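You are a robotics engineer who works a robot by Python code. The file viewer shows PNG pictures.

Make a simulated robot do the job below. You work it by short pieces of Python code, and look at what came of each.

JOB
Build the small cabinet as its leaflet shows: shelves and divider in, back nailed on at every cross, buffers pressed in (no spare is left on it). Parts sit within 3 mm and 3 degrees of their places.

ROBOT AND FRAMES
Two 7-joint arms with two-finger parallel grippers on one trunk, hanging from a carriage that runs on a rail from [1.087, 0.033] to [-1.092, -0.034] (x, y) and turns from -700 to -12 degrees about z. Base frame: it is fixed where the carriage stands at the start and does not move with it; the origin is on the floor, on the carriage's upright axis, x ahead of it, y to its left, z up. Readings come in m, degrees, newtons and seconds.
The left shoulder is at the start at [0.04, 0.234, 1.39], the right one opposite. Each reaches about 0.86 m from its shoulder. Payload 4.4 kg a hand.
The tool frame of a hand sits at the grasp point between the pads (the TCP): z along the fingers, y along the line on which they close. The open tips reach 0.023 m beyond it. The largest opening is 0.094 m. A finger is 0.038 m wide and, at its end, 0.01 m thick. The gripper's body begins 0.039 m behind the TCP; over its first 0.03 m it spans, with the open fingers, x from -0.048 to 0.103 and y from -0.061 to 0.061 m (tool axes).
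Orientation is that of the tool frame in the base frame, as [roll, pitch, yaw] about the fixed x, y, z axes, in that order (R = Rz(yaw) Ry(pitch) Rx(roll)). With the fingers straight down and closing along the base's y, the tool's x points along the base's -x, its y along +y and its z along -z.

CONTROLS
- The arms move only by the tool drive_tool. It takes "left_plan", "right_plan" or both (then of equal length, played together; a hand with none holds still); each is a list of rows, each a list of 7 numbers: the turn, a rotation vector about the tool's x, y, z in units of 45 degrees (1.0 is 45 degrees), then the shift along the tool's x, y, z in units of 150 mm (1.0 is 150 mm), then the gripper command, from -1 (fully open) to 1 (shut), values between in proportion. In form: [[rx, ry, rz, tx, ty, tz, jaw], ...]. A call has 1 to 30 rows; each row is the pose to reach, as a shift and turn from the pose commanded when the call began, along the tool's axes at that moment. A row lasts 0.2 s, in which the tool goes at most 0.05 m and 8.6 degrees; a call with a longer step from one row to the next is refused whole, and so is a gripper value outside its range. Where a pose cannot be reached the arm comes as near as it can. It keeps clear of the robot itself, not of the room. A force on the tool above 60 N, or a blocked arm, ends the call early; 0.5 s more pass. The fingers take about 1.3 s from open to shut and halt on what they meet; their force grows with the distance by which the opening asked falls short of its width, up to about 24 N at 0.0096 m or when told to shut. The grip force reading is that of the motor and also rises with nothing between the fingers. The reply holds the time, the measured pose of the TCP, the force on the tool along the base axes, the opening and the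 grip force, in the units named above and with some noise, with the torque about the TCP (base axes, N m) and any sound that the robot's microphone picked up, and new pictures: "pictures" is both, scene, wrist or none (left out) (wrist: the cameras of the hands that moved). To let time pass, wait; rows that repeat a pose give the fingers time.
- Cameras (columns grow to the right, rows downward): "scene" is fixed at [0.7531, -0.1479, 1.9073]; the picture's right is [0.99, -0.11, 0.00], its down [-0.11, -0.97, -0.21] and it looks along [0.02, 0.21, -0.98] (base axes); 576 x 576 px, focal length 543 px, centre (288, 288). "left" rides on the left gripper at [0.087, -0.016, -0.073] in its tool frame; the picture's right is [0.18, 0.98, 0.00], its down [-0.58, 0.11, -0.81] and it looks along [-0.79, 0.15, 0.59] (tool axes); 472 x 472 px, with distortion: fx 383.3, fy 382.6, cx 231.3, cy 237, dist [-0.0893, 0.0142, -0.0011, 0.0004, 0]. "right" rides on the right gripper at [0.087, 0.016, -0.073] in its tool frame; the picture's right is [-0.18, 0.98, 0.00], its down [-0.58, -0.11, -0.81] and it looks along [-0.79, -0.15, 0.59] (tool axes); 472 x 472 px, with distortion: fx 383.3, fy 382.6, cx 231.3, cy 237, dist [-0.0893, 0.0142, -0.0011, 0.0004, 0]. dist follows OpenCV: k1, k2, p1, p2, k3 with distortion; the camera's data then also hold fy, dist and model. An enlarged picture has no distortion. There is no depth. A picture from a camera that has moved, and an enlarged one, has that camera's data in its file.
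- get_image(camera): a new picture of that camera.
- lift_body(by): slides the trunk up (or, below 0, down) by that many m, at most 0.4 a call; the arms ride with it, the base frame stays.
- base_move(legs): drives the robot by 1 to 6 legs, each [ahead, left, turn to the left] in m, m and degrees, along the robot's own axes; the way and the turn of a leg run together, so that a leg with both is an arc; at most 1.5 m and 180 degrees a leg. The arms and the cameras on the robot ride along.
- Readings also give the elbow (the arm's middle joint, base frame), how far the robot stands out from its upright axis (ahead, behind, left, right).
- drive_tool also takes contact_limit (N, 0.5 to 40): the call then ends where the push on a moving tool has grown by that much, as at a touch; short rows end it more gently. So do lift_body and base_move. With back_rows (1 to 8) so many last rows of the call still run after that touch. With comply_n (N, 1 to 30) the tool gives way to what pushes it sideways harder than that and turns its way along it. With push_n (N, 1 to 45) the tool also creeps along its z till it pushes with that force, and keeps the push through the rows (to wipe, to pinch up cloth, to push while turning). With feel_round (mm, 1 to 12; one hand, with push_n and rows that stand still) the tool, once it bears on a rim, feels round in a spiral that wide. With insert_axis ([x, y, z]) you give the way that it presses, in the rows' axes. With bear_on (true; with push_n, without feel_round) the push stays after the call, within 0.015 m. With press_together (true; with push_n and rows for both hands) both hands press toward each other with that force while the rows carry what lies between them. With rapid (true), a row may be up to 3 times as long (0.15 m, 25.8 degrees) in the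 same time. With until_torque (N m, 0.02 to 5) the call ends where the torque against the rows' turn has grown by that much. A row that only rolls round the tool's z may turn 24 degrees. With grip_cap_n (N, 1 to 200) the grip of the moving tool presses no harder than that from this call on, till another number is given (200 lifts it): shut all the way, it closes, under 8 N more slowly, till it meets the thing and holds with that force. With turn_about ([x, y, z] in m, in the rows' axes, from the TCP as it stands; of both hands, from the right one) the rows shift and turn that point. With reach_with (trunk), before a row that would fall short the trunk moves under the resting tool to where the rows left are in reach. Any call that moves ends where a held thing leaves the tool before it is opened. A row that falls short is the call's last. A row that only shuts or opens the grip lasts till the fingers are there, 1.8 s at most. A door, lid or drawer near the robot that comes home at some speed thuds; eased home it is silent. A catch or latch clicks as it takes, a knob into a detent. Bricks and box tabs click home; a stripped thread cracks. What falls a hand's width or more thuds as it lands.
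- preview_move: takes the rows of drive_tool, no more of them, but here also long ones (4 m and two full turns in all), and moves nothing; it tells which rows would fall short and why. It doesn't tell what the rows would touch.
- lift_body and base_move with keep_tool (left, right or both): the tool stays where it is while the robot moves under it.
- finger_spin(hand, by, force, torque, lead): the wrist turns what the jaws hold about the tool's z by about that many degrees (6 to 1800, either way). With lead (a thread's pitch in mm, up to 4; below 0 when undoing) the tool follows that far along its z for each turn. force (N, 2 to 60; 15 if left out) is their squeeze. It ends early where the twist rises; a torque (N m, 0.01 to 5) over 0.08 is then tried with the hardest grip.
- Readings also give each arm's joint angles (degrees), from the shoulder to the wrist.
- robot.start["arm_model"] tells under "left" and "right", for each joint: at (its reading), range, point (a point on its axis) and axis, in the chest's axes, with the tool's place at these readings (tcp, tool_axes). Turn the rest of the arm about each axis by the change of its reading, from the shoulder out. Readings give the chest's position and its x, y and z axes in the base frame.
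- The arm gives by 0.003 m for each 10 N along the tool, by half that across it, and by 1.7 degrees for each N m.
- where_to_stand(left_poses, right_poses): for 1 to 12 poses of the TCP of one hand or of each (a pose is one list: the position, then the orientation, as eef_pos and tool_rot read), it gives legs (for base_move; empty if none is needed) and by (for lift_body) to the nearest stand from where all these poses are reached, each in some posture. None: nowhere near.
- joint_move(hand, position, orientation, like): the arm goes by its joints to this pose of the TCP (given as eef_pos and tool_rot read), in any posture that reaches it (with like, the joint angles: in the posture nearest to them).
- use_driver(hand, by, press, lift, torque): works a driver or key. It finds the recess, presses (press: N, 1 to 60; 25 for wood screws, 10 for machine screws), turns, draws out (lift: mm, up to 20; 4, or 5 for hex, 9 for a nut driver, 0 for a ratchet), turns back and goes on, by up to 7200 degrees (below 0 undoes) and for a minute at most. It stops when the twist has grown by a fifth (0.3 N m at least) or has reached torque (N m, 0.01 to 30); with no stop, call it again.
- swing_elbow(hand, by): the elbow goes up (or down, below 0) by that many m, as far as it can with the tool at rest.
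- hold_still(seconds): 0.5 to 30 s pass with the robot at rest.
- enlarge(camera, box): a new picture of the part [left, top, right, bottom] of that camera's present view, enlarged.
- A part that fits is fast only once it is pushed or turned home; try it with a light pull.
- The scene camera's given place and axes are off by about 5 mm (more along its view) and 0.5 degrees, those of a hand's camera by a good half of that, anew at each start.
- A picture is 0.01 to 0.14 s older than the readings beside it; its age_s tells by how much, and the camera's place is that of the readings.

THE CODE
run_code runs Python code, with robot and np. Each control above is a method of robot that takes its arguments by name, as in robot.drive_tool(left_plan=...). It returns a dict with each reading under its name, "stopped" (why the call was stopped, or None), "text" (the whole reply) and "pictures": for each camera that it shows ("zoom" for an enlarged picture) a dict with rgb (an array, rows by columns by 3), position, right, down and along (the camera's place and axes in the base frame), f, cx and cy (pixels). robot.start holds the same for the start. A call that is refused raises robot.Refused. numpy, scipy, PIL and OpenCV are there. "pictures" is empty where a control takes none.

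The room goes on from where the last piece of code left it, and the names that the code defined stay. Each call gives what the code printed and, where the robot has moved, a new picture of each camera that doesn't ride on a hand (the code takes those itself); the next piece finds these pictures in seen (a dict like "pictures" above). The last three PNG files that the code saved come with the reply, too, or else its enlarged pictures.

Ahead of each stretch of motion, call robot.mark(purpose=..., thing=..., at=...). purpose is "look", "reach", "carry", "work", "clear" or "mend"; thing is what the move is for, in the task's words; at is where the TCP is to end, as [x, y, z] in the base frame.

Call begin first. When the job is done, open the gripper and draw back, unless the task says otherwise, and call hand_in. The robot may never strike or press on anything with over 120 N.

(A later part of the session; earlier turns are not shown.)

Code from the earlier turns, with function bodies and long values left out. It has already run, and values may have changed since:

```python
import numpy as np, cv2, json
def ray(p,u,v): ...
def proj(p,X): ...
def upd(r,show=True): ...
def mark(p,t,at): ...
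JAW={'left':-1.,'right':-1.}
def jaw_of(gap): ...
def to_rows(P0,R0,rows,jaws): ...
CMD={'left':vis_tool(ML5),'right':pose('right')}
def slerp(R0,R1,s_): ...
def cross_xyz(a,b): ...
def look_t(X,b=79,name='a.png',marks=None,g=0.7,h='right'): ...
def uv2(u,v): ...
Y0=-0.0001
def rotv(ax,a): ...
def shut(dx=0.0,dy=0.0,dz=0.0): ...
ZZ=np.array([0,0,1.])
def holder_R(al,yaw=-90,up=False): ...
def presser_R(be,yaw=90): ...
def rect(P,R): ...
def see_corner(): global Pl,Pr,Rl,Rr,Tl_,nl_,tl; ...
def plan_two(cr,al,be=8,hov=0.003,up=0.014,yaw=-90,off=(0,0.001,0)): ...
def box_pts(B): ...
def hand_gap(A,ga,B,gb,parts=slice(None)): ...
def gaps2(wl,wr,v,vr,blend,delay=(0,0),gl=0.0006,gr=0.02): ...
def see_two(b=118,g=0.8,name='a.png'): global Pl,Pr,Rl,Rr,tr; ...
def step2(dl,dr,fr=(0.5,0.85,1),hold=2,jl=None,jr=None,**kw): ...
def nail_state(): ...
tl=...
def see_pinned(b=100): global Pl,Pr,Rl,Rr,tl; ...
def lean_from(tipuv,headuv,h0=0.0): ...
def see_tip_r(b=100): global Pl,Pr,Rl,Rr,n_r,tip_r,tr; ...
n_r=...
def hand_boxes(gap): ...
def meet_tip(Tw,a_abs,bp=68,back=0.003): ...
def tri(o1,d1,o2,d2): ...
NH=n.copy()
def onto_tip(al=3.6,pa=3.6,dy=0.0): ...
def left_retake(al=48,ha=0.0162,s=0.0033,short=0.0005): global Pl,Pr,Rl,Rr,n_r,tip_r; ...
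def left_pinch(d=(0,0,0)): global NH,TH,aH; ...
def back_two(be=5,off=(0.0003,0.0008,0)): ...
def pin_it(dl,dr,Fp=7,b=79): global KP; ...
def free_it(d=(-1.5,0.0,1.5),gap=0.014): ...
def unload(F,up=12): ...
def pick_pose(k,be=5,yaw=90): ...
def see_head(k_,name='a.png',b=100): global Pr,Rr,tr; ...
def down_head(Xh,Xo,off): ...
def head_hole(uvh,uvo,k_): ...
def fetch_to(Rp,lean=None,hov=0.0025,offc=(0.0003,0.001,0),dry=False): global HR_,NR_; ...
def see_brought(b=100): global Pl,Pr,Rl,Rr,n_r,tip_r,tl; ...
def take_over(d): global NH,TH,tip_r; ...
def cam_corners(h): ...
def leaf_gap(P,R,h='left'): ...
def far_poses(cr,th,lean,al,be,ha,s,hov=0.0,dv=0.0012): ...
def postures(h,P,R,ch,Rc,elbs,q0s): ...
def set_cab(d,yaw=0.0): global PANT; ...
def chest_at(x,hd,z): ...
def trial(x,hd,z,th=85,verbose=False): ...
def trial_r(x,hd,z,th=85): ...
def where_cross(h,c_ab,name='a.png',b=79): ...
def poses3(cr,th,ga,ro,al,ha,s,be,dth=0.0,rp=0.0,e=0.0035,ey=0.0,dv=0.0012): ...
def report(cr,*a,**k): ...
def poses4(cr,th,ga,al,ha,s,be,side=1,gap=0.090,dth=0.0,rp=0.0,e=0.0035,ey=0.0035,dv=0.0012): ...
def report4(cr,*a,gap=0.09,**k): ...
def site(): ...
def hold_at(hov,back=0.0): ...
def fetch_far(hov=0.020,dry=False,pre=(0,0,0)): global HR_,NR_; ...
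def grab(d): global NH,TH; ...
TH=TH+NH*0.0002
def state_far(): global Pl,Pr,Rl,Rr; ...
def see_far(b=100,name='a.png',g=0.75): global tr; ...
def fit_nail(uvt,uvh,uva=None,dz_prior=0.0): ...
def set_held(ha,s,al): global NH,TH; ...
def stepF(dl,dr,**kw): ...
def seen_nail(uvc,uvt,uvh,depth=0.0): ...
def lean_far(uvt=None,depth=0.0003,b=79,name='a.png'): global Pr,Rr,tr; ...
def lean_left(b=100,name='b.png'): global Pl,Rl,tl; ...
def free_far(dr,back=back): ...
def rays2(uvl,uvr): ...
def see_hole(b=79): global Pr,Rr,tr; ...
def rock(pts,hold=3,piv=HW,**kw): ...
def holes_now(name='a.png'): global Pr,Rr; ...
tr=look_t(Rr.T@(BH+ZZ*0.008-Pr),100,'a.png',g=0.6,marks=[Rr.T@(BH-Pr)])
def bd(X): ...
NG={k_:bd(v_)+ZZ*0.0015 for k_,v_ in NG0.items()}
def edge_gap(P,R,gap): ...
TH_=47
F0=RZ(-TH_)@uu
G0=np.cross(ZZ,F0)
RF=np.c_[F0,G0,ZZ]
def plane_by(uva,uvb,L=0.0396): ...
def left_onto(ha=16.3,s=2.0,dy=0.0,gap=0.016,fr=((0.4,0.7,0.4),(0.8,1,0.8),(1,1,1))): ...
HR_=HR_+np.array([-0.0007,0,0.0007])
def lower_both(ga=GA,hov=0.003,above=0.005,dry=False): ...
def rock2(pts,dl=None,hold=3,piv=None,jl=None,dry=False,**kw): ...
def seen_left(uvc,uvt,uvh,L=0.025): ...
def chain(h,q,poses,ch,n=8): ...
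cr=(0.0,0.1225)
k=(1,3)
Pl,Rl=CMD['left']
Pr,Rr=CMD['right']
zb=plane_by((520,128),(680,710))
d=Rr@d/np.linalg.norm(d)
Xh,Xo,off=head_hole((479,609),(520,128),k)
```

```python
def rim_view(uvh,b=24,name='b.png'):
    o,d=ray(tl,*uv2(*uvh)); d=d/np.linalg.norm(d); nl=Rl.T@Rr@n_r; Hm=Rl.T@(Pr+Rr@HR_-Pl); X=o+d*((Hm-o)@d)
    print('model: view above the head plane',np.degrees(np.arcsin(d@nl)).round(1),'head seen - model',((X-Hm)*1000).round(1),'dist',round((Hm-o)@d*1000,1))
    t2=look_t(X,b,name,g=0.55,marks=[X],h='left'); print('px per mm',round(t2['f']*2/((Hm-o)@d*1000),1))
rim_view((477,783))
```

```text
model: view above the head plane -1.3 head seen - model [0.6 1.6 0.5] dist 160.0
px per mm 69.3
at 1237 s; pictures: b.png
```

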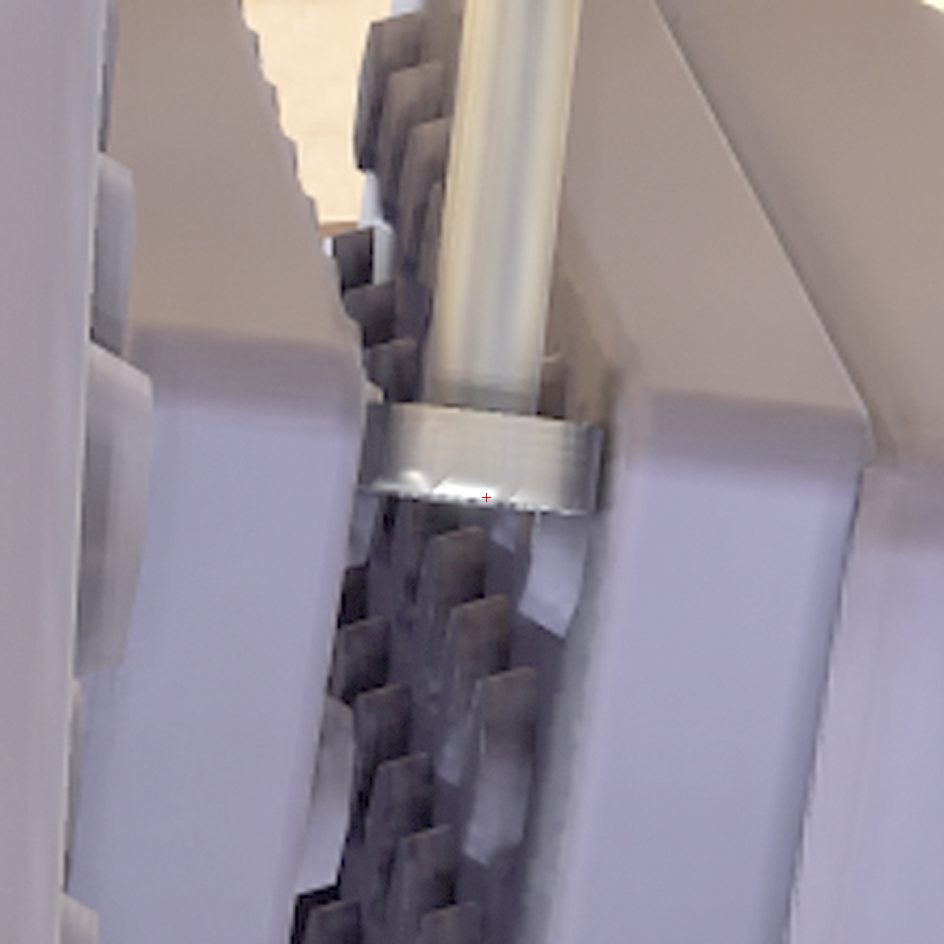

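```python
print(Rr.T@Rl@np.array([0.6,1.6,0.5]))
HR_=HR_+NR_*0.0007; NR_=rotv(np.array([0,1.,0]),2.2)@NR_; tip_r=HR_+NR_*0.0262; n_r=NR_
nl=Rl.T@Rr@NR_; print(np.degrees(np.arctan2(nl[0],nl[2])))
if abs(np.degrees(np.arctan2(nl[0],nl[2]))-39.5)>1:
    NR_=rotv(np.array([0,1.,0]),-4.4)@NR_; tip_r=HR_+NR_*0.0262; n_r=NR_; nl=Rl.T@Rr@NR_; print(np.degrees(np.arctan2(nl[0],nl[2])))
print(HR_,NR_)
left_onto(15.8,1.0,1.4)
```

```text
[ 0.0439 -1.5997  0.7805]
39.5490037605618
[-0.0145 -0.      0.0205] [ 0.2453 -0.      0.9694]
move [-7.   2.1 10. ]
F [0.15, 0.25, 0.2] gap 0.0163 err [-1.2  0.1 -1.3] 
[-0.01, -0.18, -0.19]
tip-cross [ 3.1 -0.6 21.3] tip in left [-8.3 -1.  34.1] ha 15.4 s 1.1 al 39.6 err l [-1.2  0.1 -1.3]
marks [[524.0, -341.0], [508.0, 190.0], [431.0, 826.0]]
at 1238 s; pictures: scene, a.png
```

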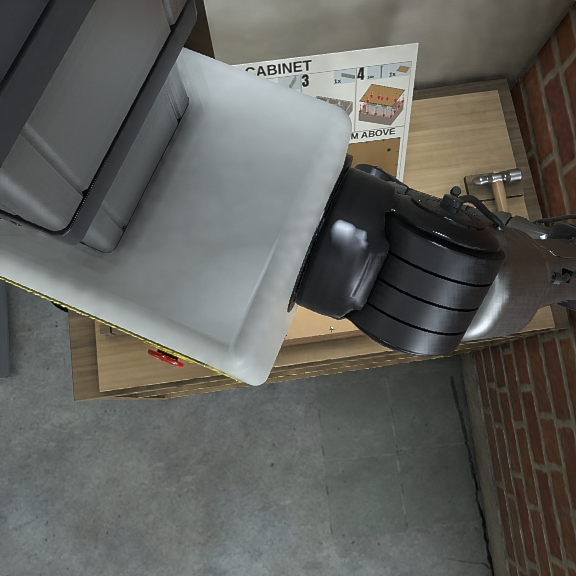

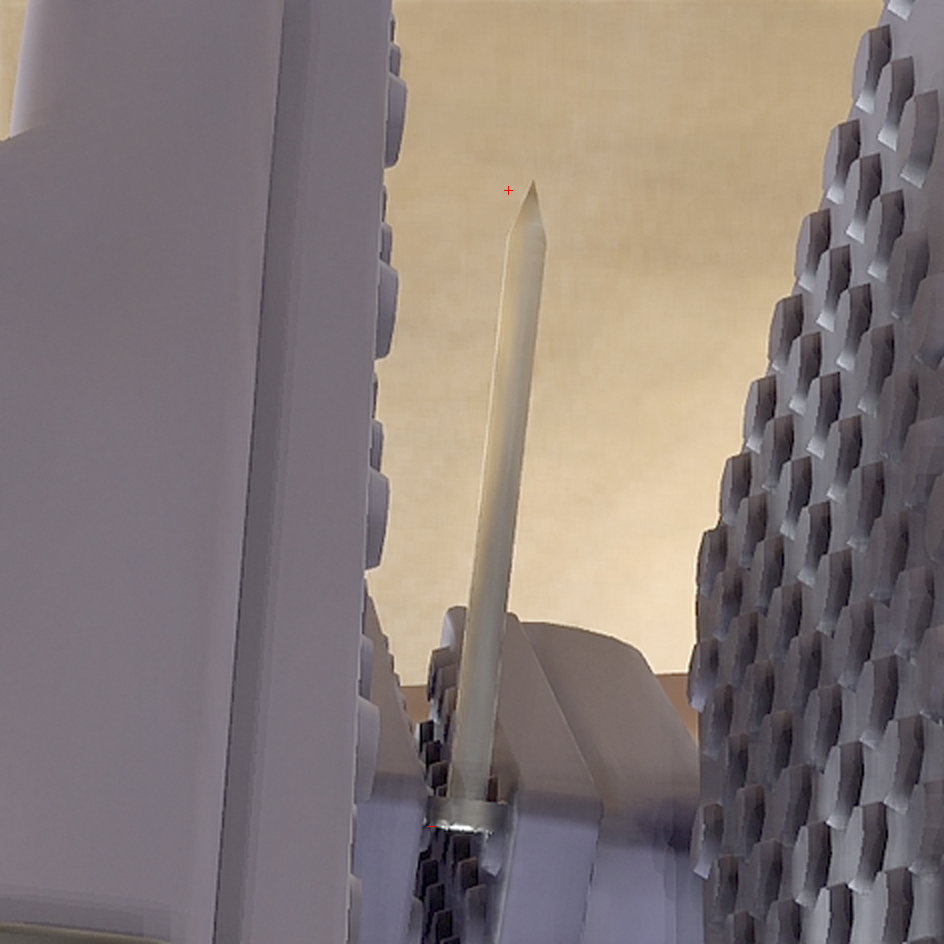

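```python
grab((0,0,0))
```

```text
0.0005 23.5 [0.19, 0.22, -0.03] [-0.02, -0.01, 0.09]
tip-cross [ 3.2 -0.7 21.3] tip in left [-8.6 -1.  34.1] ha 15.1 s 1.0 al 39.6 err l [-1.   0.  -1.2]
marks [[533.0, -345.0], [516.0, 187.0], [439.0, 823.0]]
at 1239 s; pictures: scene, a.png
```

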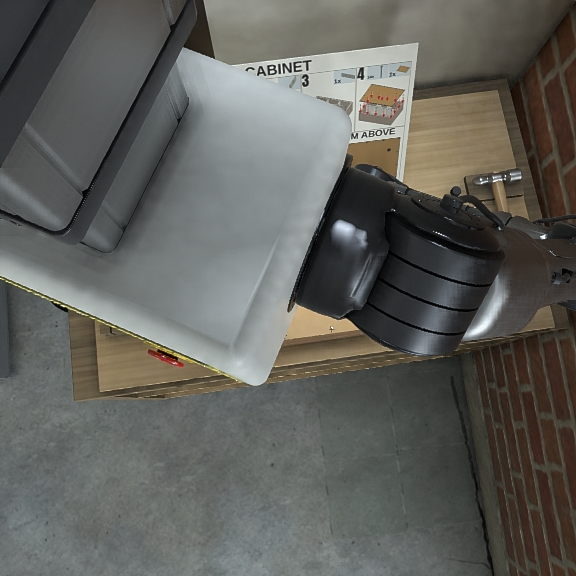

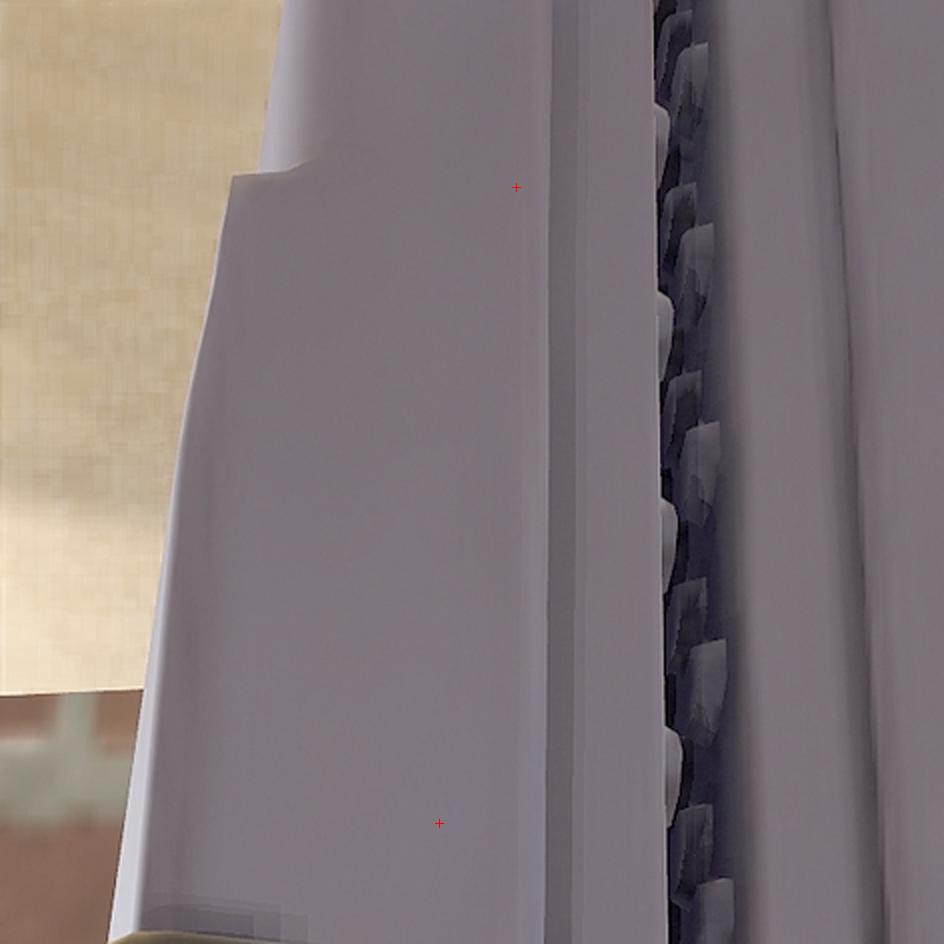

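```python
set_held(15.4,1.5,39.6)
for bp in (21.5,19.5):
    Rpress=presser_R(bp,90-TH_)
    for ga in (31,29.5,28): print(bp,ga,end=' '); lower_both(ga,dry=True)
```

```text
21.5 31 lean 8.6 edge when down 0.7 leaf [-0.0016  0.0329  0.048 ]
gaps [4.6, 7.6, 7.6, 7.7, 7.8, 7.8, 7.9, 7.9, 7.9]
21.5 29.5 lean 10.1 edge when down 1.1 leaf [0.0009 0.0345 0.0521]
gaps [4.6, 7.6, 7.6, 7.6, 7.7, 7.3, 7.1, 7.1, 7.1]
21.5 28 lean 11.6 edge when down 1.5 leaf [0.0035 0.0362 0.0562]
gaps [4.6, 7.5, 7.5, 7.5, 6.5, 5.7, 5.3, 5.3, 5.3]
19.5 31 lean 8.6 edge when down 0.7 leaf [-0.0016  0.0329  0.048 ]
gaps [4.6, 7.6, 7.6, 7.6, 7.3, 6.7, 6.4, 6.4, 6.4]
19.5 29.5 lean 10.1 edge when down 1.1 leaf [0.0009 0.0345 0.0521]
gaps [4.6, 7.5, 7.5, 7.4, 6.0, 5.1, 4.7, 4.7, 4.7]
19.5 28 lean 11.6 edge when down 1.5 leaf [0.0035 0.0362 0.0562]
gaps [4.6, 7.5, 7.5, 6.5, 4.7, 3.5, 2.9, 2.9, 2.9]
at 1239 s; pictures: none, as the robot has not moved
```

```python
Rpress=presser_R(19.0,90-TH_); lower_both(31)
```

```text
lean 8.6 edge when down 0.7 leaf [-0.0016  0.0329  0.048 ]
gaps [4.6, 7.6, 7.6, 7.6, 6.9, 6.2, 5.8, 5.8, 5.8]
None 0.0008 24.0 0.0203 [-0.03, -0.06, 0.01] [-0.03, 0.06, 0.29]
FGZ: tip [ 0.4 -0.   4.9] head [ 4.4 -0.  30.8] finger [ 7.1 -0.1 33.8] head in right [-16.7  -0.   26.7]
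marks [[464.0, 107.0], [459.0, 240.0], [496.0, 901.0]]
at 1242 s; pictures: scene, a.png
```

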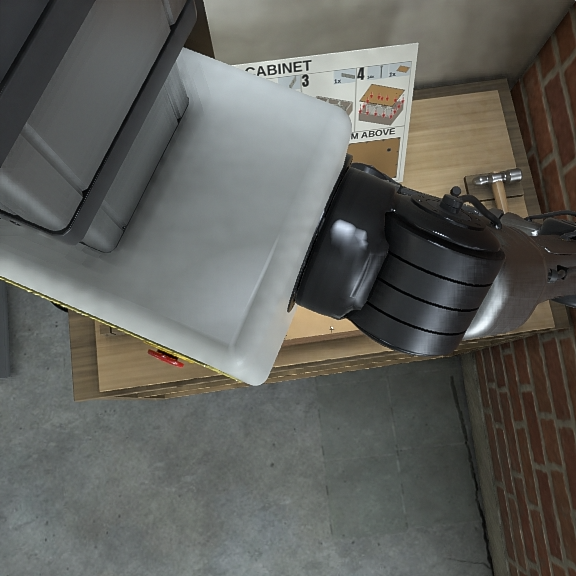

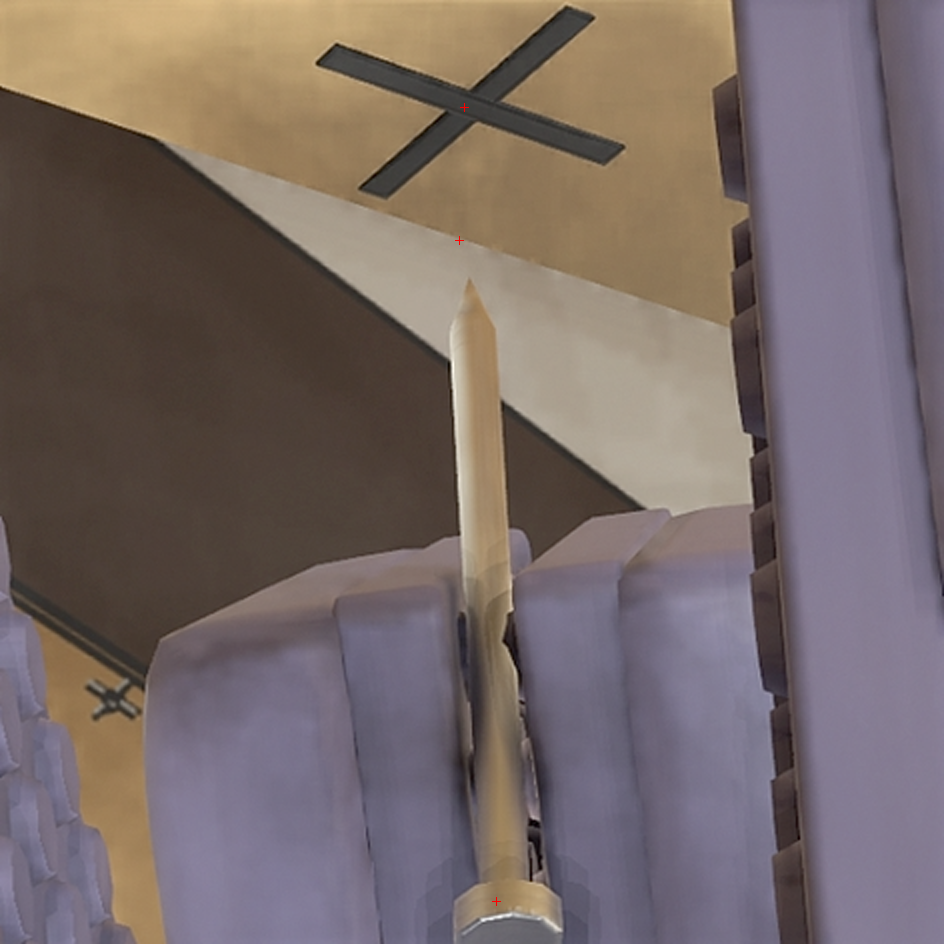

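```python
for s in (1,2,3,4):
    for al in (39.6,44):
        set_held(15.77-0.153*(s-1.1),s,al); T=Pl+Rl@TH; Hd=T-Rl@NH*0.0262
        print(s,al,(proj(tr,[Rr.T@(x-Pr) for x in (T,Hd)])*2+.5).round(0).tolist(),(RF.T@(T-site())*1000).round(1))
mk=[Rr.T@(Pl+Rl@np.array(x)-Pr) for x in ((-0.019,0.0036,0.023),(-0.019,-0.0036,0.023),(0.019,0.0036,0.023),(0.019,-0.0036,0.023))]
print((proj(tr,mk)*2+.5).round(0).tolist())
t2=look_t(Rr.T@(Hd-Pr)+[0,0,0.002],40,'b.png',g=0.7,marks=mk)
o,d=ray(tr,*uv2(508,935)); d=Rr@d/np.linalg.norm(d); print('view',np.degrees(np.arcsin(-d[2])), RF.T@d)
```

```text
1 39.6 [[456.0, 221.0], [493.0, 882.0]] [ 0.8 -0.   4.5]
1 44 [[461.0, 248.0], [489.0, 869.0]] [-0.3 -0.   4.8]
2 39.6 [[461.0, 245.0], [498.0, 904.0]] [-0.1 -0.   4.8]
2 44 [[466.0, 273.0], [494.0, 893.0]] [-1.3 -0.   5.2]
3 39.6 [[465.0, 268.0], [503.0, 925.0]] [-1.1 -0.   5.1]
3 44 [[471.0, 297.0], [499.0, 916.0]] [-2.2 -0.   5.5]
4 39.6 [[470.0, 291.0], [508.0, 946.0]] [-2.1 -0.   5.4]
4 44 [[476.0, 321.0], [504.0, 939.0]] [-3.2 -0.   5.9]
[[361.0, 603.0], [585.0, 573.0], [467.0, 541.0], [646.0, 516.0]]
view 23.626375265396565 [-0.9114  0.0936 -0.4008]
at 1242 s; pictures: b.png
```

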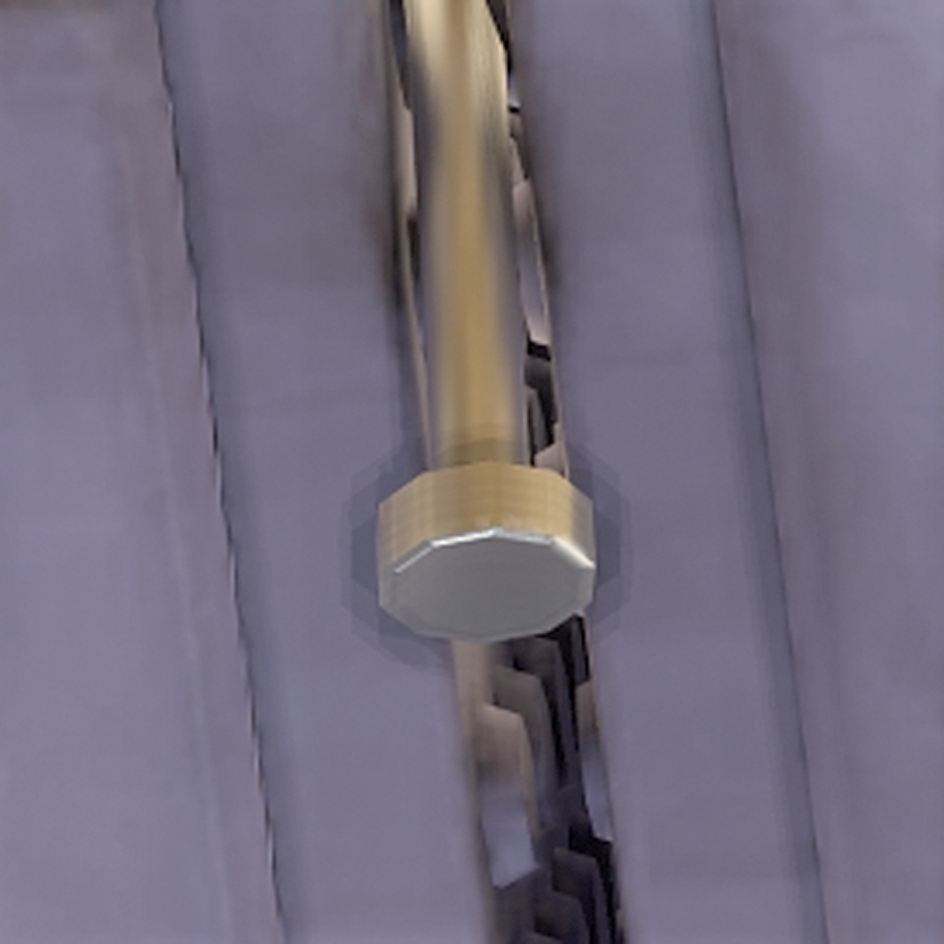

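```python
set_held(15.2,2.8,39.6); c,T,Hd=state_far(); Tg=cross_xyz(*cr); dL=Tg-T
print('left move',(RF.T@dL*1000).round(1),'edge',round(edge_gap(Pl+dL,Rl,0.002)*1000,1),np.round(leaf_gap(Pl+dL,Rl),4))
for be in (19,21,23):
  for x in (-0.0145,-0.0155):
    R2=presser_R(be,90-TH_); P2=Hd+dL-R2@[x,0,0.023]; print(be,x,round(hand_gap((Pl+dL,Rl),0.001,(P2,R2),0.0,slice(0,2))*1000,1),round(hand_gap((Pl+dL,Rl),0.001,(P2,R2),0.0,slice(2,None))*1000,1),(RF.T@(P2-Pr)*1000).round(1))
print(np.degrees(np.arcsin(-Rr[:,2]@F0)),np.degrees(np.arcsin(Rl[:,2]@F0)))
```

```text
FGZ: tip [-0.9 -0.   5.3] head [ 3.1 -0.  31.2] finger [ 7.1 -0.1 33.8] head in right [-18.   -0.   26.7]
left move [ 1.4 -0.5 -5.3] edge -0.8 [0.0001 0.0343 0.0498]
19 -0.0145 1.9 0.0 [-3.1 -0.5 -7.7]
19 -0.0155 2.6 0.7 [-2.2 -0.5 -8. ]
21 -0.0145 2.1 2.3 [-2.5 -0.5 -8.4]
21 -0.0155 2.7 3.0 [-1.6 -0.5 -8.8]
23 -0.0145 2.2 4.6 [-2.  -0.5 -9.2]
23 -0.0155 2.8 5.2 [-1.  -0.5 -9.6]
19.121514910631912 30.911125706799357
at 1242 s; pictures: none, as the robot has not moved
```

```python
def land(ga,be,dT=(0,0,0),sink=1.2,above=2.6,x=-0.015,dG=0.0,dry=False):
    """set the held nail's point on the cross (dT: FGZ mm), with the right fingertips just over its head"""
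    c,T,Hd=state_far(); Tg=cross_xyz(*cr)+RF@np.array(dT)*0.001
    Rl2=rotv(G0,np.degrees(np.arcsin(Rl[:,2]@F0))-ga)@Rl; Rr2=rotv(G0,be-np.degrees(np.arcsin(-Rr[:,2]@F0)))@Rr
    Pl2=Tg-Rl2@TH; H2=Tg-Rl2@NH*0.0262; Pr2=H2+G0*dG*0.001-Rr2@[x,0,0.023+above*0.001]
    print('pitch',np.degrees(np.arcsin(Rl2[:,2]@F0)).round(1),np.degrees(np.arcsin(-Rr2[:,2]@F0)).round(1),'lean',np.degrees(np.arccos(-(Rl2@NH)[2])).round(1),'edge',round(edge_gap(Pl2,Rl2,0.002)*1000,1),'leaf',np.round(leaf_gap(Pl2,Rl2),4),
          'gap pinned',[round(hand_gap((Pl2,Rl2),0.001,(Pr2+Rr2@[0,0,above*0.001],Rr2),0.0,s_)*1000,1) for s_ in (slice(0,2),slice(2,None))],'moves',(RF.T@(Pl2-Pl)*1000).round(1),(RF.T@(Pr2-Pr)*1000).round(1))
    if dry: return
    plans={}; t=[0.3,0.65,0.9,1,1,1,1]; tz=[0.15,0.45,0.75,1,1,1,1]
    for h,(P0,R0),(P1,R1),sk in (('left',(Pl,Rl),(Pl2,Rl2),sink),('right',(Pr,Rr),(Pr2,Rr2),0)):
        Pc,Rc=CMD[h]; d=P1-P0-ZZ*sk*0.001; Re=R1@R0.T@Rc
        rows=[(Pc+np.r_[d[:2]*a,d[2]*b],slerp(Rc,Re,a)) for a,b in zip(t,tz)]; plans[h+'_plan']=to_rows(Pc,Rc,rows,[JAW[h]]*len(rows)); CMD[h]=rows[-1]
    mark('carry','nail',Pl2); r=robot.drive_tool(**plans,pictures='none'); upd(r,False)
    print('FL',(RF.T@np.array(r['left_mean force'])).round(1),'FR',(RF.T@np.array(r['right_mean force'])).round(1),r['left_finger_gap'],r['stopped']); see_far(79)
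land(29,22.5,(0,0.2,0),dry=True)
land(29,22.5,(0,0.2,0))
```

```text
FGZ: tip [-0.9 -0.   5.3] head [ 3.1 -0.  31.2] finger [ 7.1 -0.1 33.8] head in right [-18.   -0.   26.7]
pitch 29.0 22.5 lean 10.6 edge -0.1 leaf [0.0032 0.0363 0.0549] gap pinned [2.3, 2.2] moves [ 2.3 -0.3 -4.6] [ 0.2 -0.3 -7. ]
FGZ: tip [-0.9 -0.   5.3] head [ 3.1 -0.  31.2] finger [ 7.1 -0.1 33.8] head in right [-18.   -0.   26.7]
pitch 29.0 22.5 lean 10.6 edge -0.1 leaf [0.0032 0.0363 0.0549] gap pinned [2.3, 2.2] moves [ 2.3 -0.3 -4.6] [ 0.2 -0.3 -7. ]
FL [-0.9 -0.6  3.6] FR [-0.5 -0.1 -0.2] 0.0008 None
FGZ: tip [ 1.1 -1.  -0.8] head [ 5.8 -1.  25. ] finger [ 3.6 -0.7 28.4] head in right [-11.6   0.4  25.3]
marks [[447.0, 173.0], [456.0, 140.0], [496.0, 831.0]]
at 1244 s; pictures: scene, a.png
```

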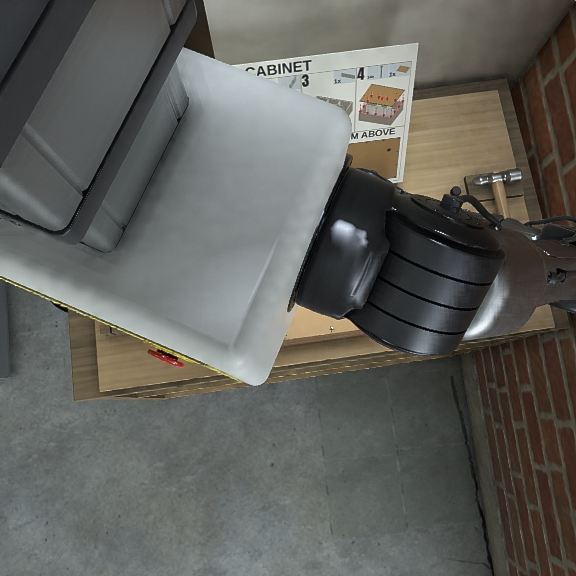

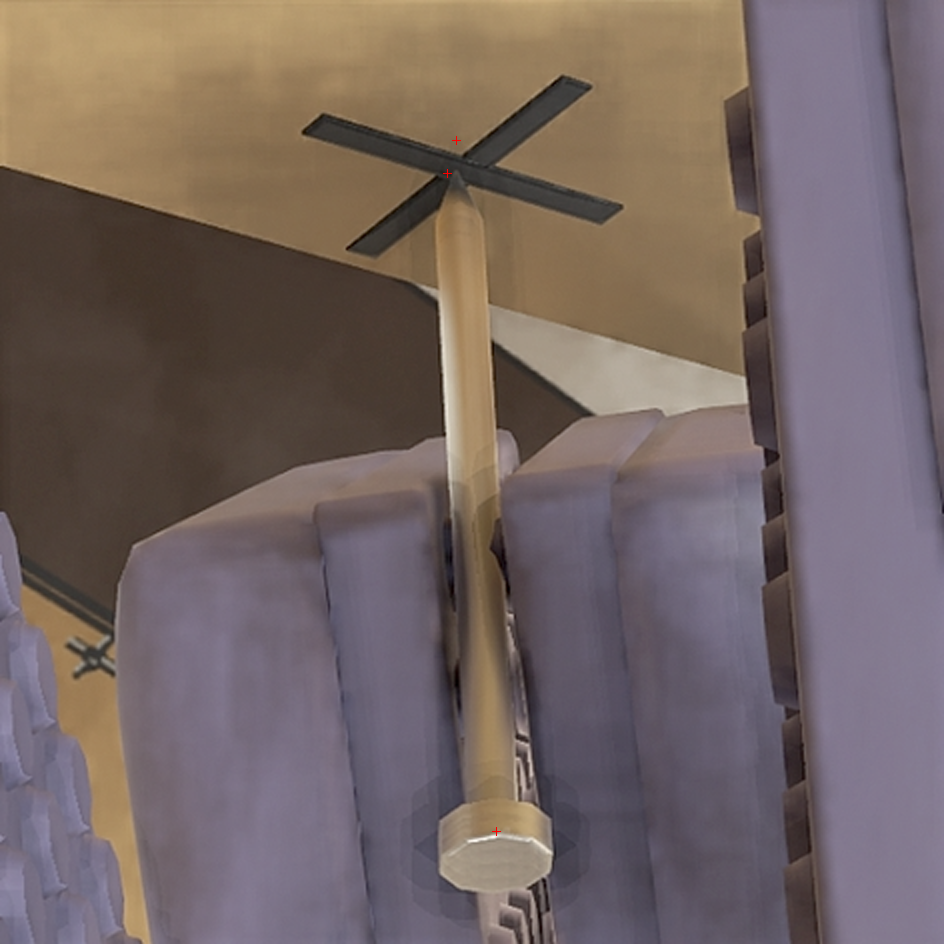

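```python
Cw,Tw,Hw=seen_nail((465,166),(456,171),(496,864),0.0003)
o,d=ray(tr,*uv2(496,864)); d=Rr@d/np.linalg.norm(d); print('view',np.degrees(np.arcsin(-d[2])))
mk=[Rr.T@(Pl+Rl@np.array(x)-Pr) for x in ((-0.019,0.0045,0.023),(-0.019,-0.0045,0.023),(0.019,0.0045,0.023),(0.019,-0.0045,0.023))]
print((proj(tr,mk)*2+.5).round(0).tolist())
t2=look_t(Rr.T@(Tw-Pr),24,'b.png',g=0.5,marks=[Rr.T@(Cw-Pr)])
t2=look_t(Rr.T@(Hw-Pr),24,'c.png',g=0.7,marks=[Rr.T@(Hw-Pr)])
```

```text
point - cross FG [-0.2  0.3] uv [0.1 0.4] lean F,G [9.2 0. ] head in right [-12.8   0.2  25.2] cross - model [ 0.3 -0.6 -0. ]
view 21.498199890730426
[[319.0, 493.0], [612.0, 454.0], [433.0, 429.0], [665.0, 397.0]]
at 1244 s; pictures: b.png, c.png
```

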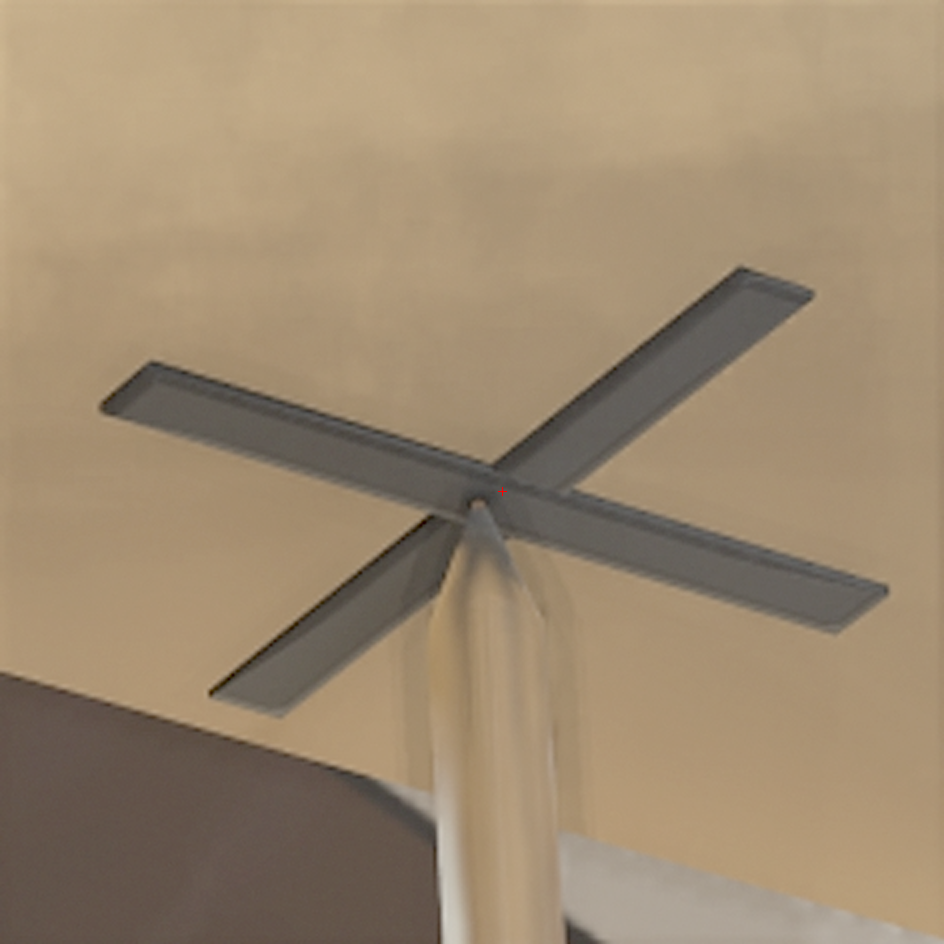

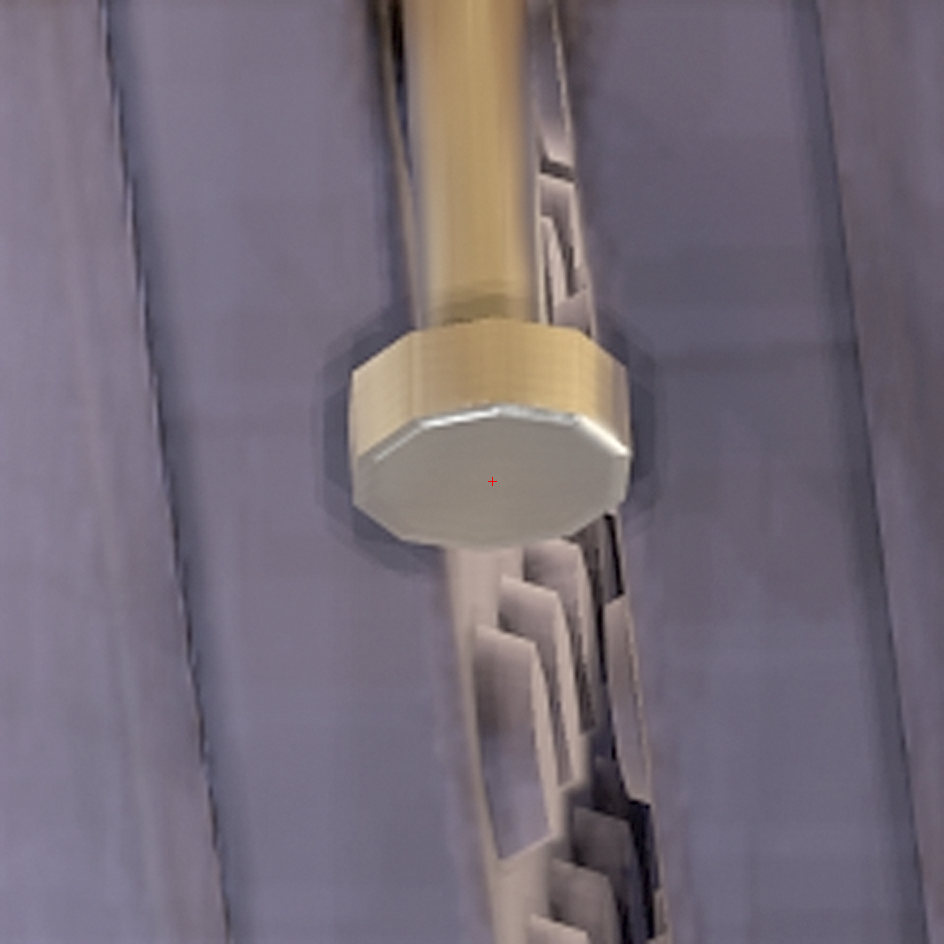

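```python
mark('work','nail',CMD['right'][0]+RF@np.array([0.001,0,-0.006]))
shut(1.7,0.1,0.0)
F=stepF(None,[(-0.3,0,-1.8),(-0.5,-0.1,-3.8),(-0.5,-0.3,-5.6)],hold=3)
c,T,Hd=state_far(); print((Rr.T@(Hw-Pr)*1000).round(1))
```

```text
shut 0.0003 17.5 [0.1, -0.6, -0.6]
FL [-1.1 -0.6  3.5] FR [ 1.7 -0.9  7.1] gaps 0.0008 0.0003 grip 23.7  []
FGZ: tip [ 1.1 -0.9 -1. ] head [ 5.8 -0.9 24.8] finger [ 6.1 -0.8 25. ] head in right [-15.2   0.1  23.3]
[-16.5  -0.   23. ]
at 1246 s; pictures: scene
```

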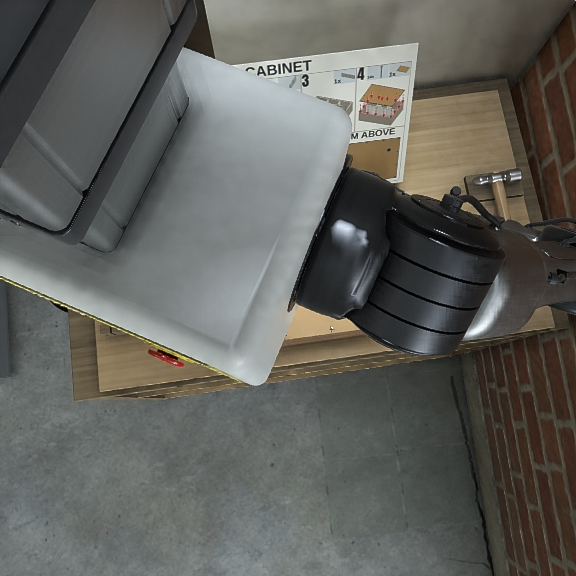

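```python
j=jaw_of(0.011); mark('clear','nail',CMD['left'][0]+RF@np.array([-0.028,-0.006,0.032]))
r=robot.drive_tool(left_plan=[[0,0,0,0,0,0,j]],pictures='none'); upd(r,False); JAW['left']=j; f=RF.T@np.array(r['right_contact_force']); print(r['left_finger_gap'],f.round(1))
dl=[(-3.5,-1,4.5),(-9,-2.5,10),(-16,-4,18),(-23,-5,26),(-28,-6,32)]
pts=[(-0.1,0,-0.4,0),(-0.3,0,-0.8,-0.5),(-0.5,0,-1.0,-3),(-0.7,-0.1,-1.1,-6.5),(-0.9,-0.1,-1.2,-10.5),(-1.1,-0.2,-1.2,-14),(-1.2,-0.2,-1.2,-16.5)]
if f[2]>4.5 and abs(f[0])<2.8:
    F=rock2(pts,dl,jl=jaw_of(0.020),piv=np.array([-0.0147,0,0.023]))
lean_left(100); t2=look_t(Rl.T@(site()+ZZ*0.025-Pl),24,'a.png',g=0.5,marks=[Rl.T@(site()+ZZ*0.0262-Pl)],h='left')
```

```text
0.01 [1.9 0.4 6.5]
FR [ 0.9  0.1 10.1] FL [ 0.6 -0.5 -0.1] M [-0.02  0.16 -0.02] finger [ 3.   0.6 25.4] pitch 6.4  []
left marks [[494.0, 242.0], [448.0, 746.0], [461.0, 605.0]]
at 1249 s; pictures: scene, b.png, a.png
```

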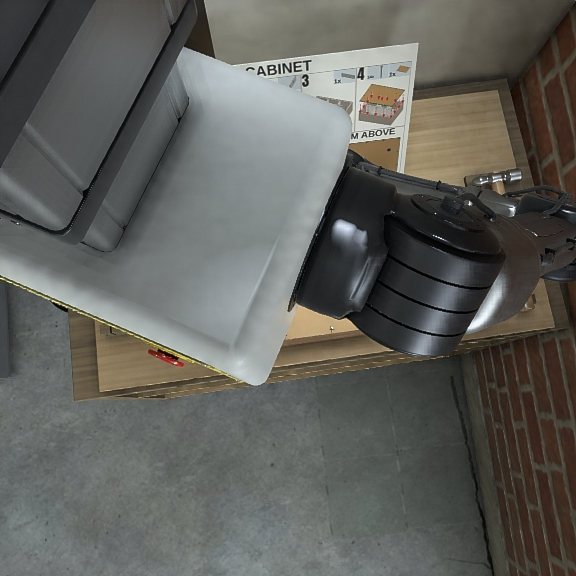

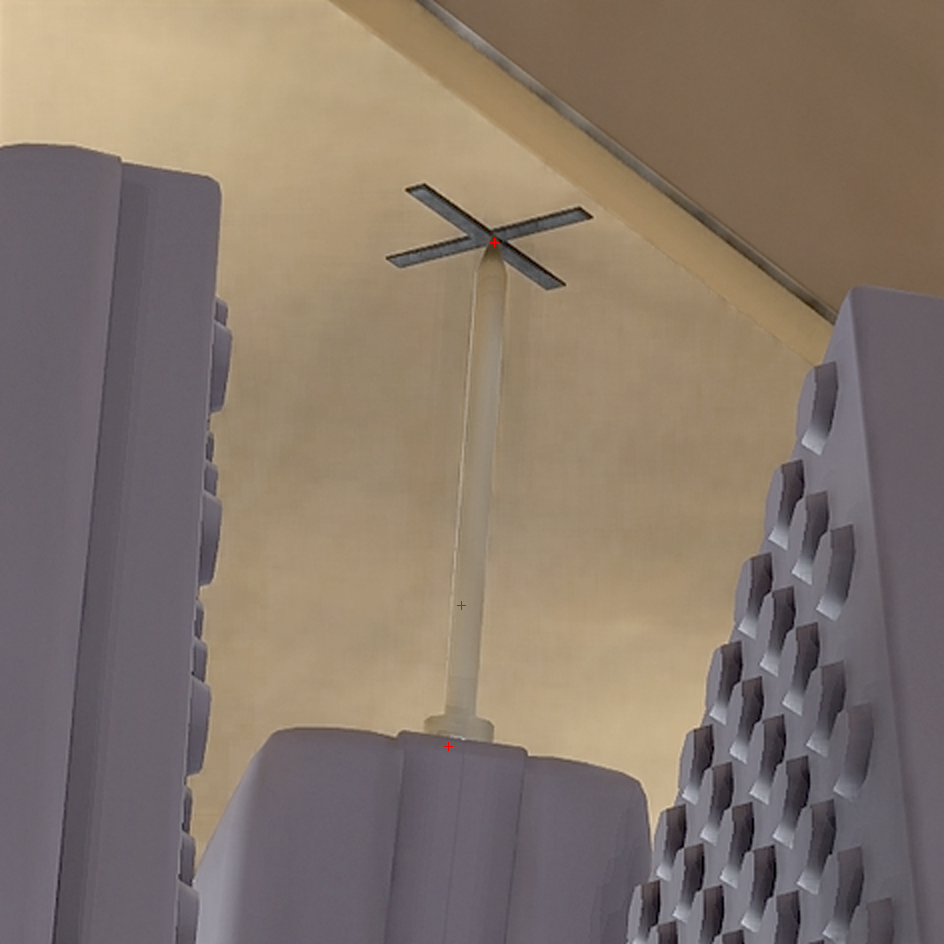

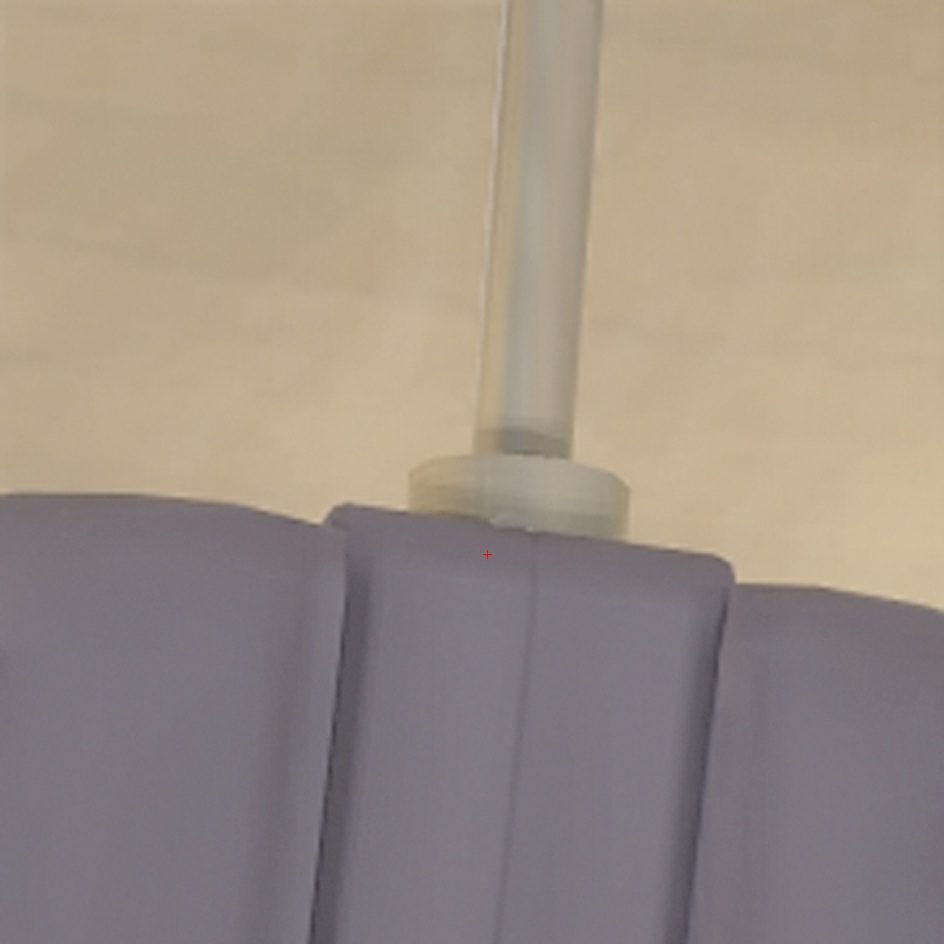

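```python
mark('work','nail',CMD['right'][0]+[0,0,-0.008])
F=stepF(None,(0.6,-2.2,-8.6),fr=(0.25,0.55,0.82,1),hold=3); state_far(); lean_left(100); t2=look_t(Rl.T@(site()+ZZ*0.0235-Pl),24,'a.png',g=0.5,marks=[Rl.T@(site()+ZZ*0.0262-Pl)],h='left')
```

```text
FL [0.7 0.5 0. ] FR [ 2.3  0.2 25.8] gaps 0.02 0.0003 grip 0.0  []
FGZ: tip [-27.8  -6.1  30.2] head [-23.   -6.2  56. ] finger [ 3.  -1.1 23.7] head in right [-44.7   4.8  -5.9]
left marks [[502.0, 241.0], [456.0, 745.0], [469.0, 604.0]]
at 1251 s; pictures: scene, b.png, a.png
```

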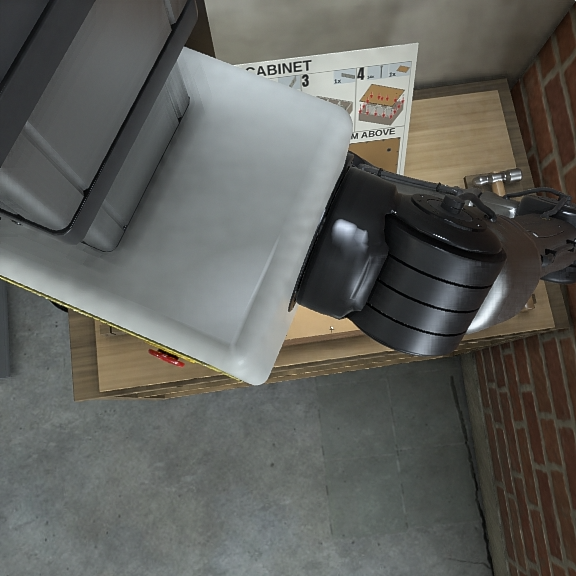

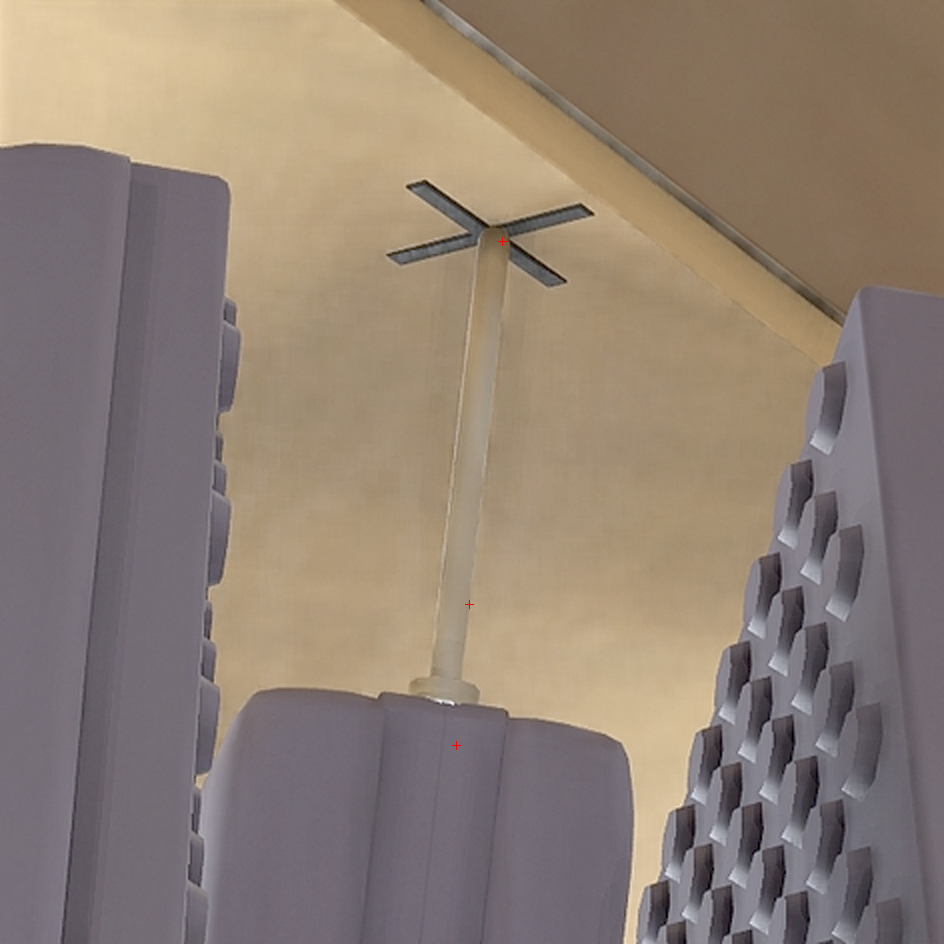

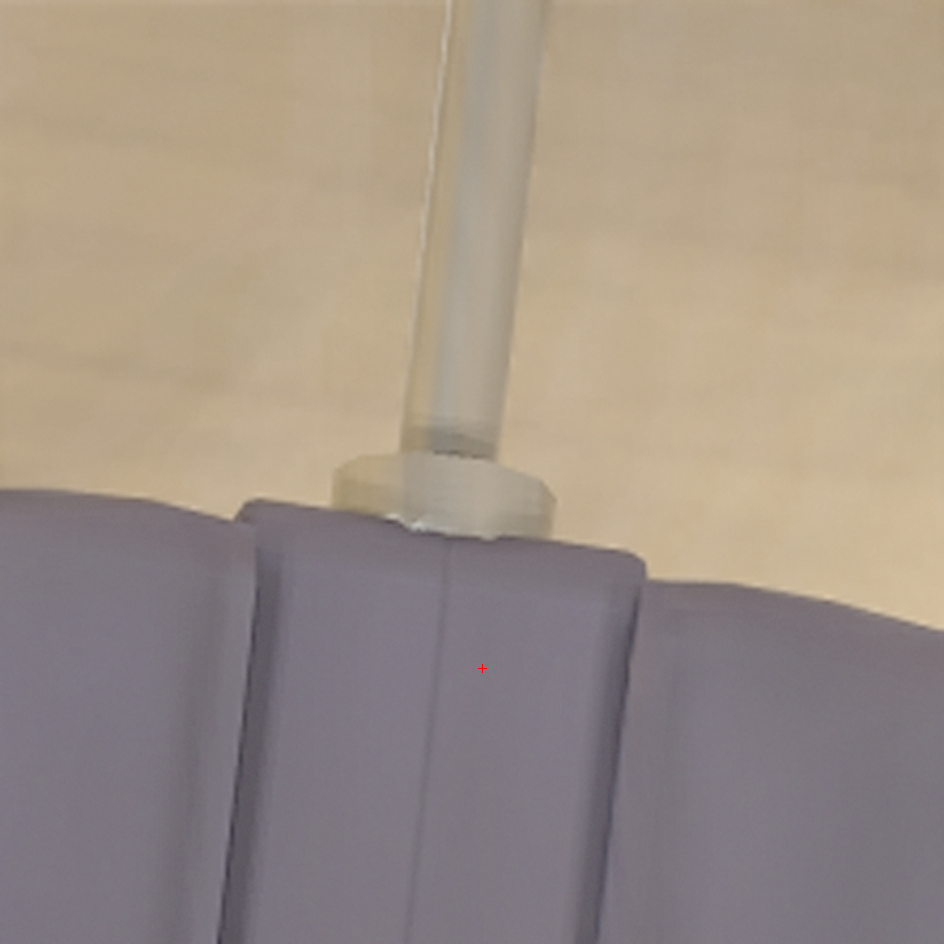

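```python
F=stepF(None,[(0.1,-0.4,-1.8),(0.2,-0.9,-4.0),(0.3,-1.4,-6.3),(0.4,-1.8,-8.4),(0.4,-1.9,-10.2)],hold=3); state_far(); lean_left(100)
```

```text
FL [-0.2  0.3  0. ] FR [ 3.9 -0.5 50.3] gaps 0.02 0.0003 grip 0.0  []
FGZ: tip [-27.1  -5.6  30. ] head [-22.3  -5.7  55.8] finger [ 2.9 -0.3 22.4] head in right [-44.8   4.9  -6.5]
left marks [[495.0, 236.0], [449.0, 743.0], [462.0, 601.0]]
at 1252 s; pictures: scene, b.png
```

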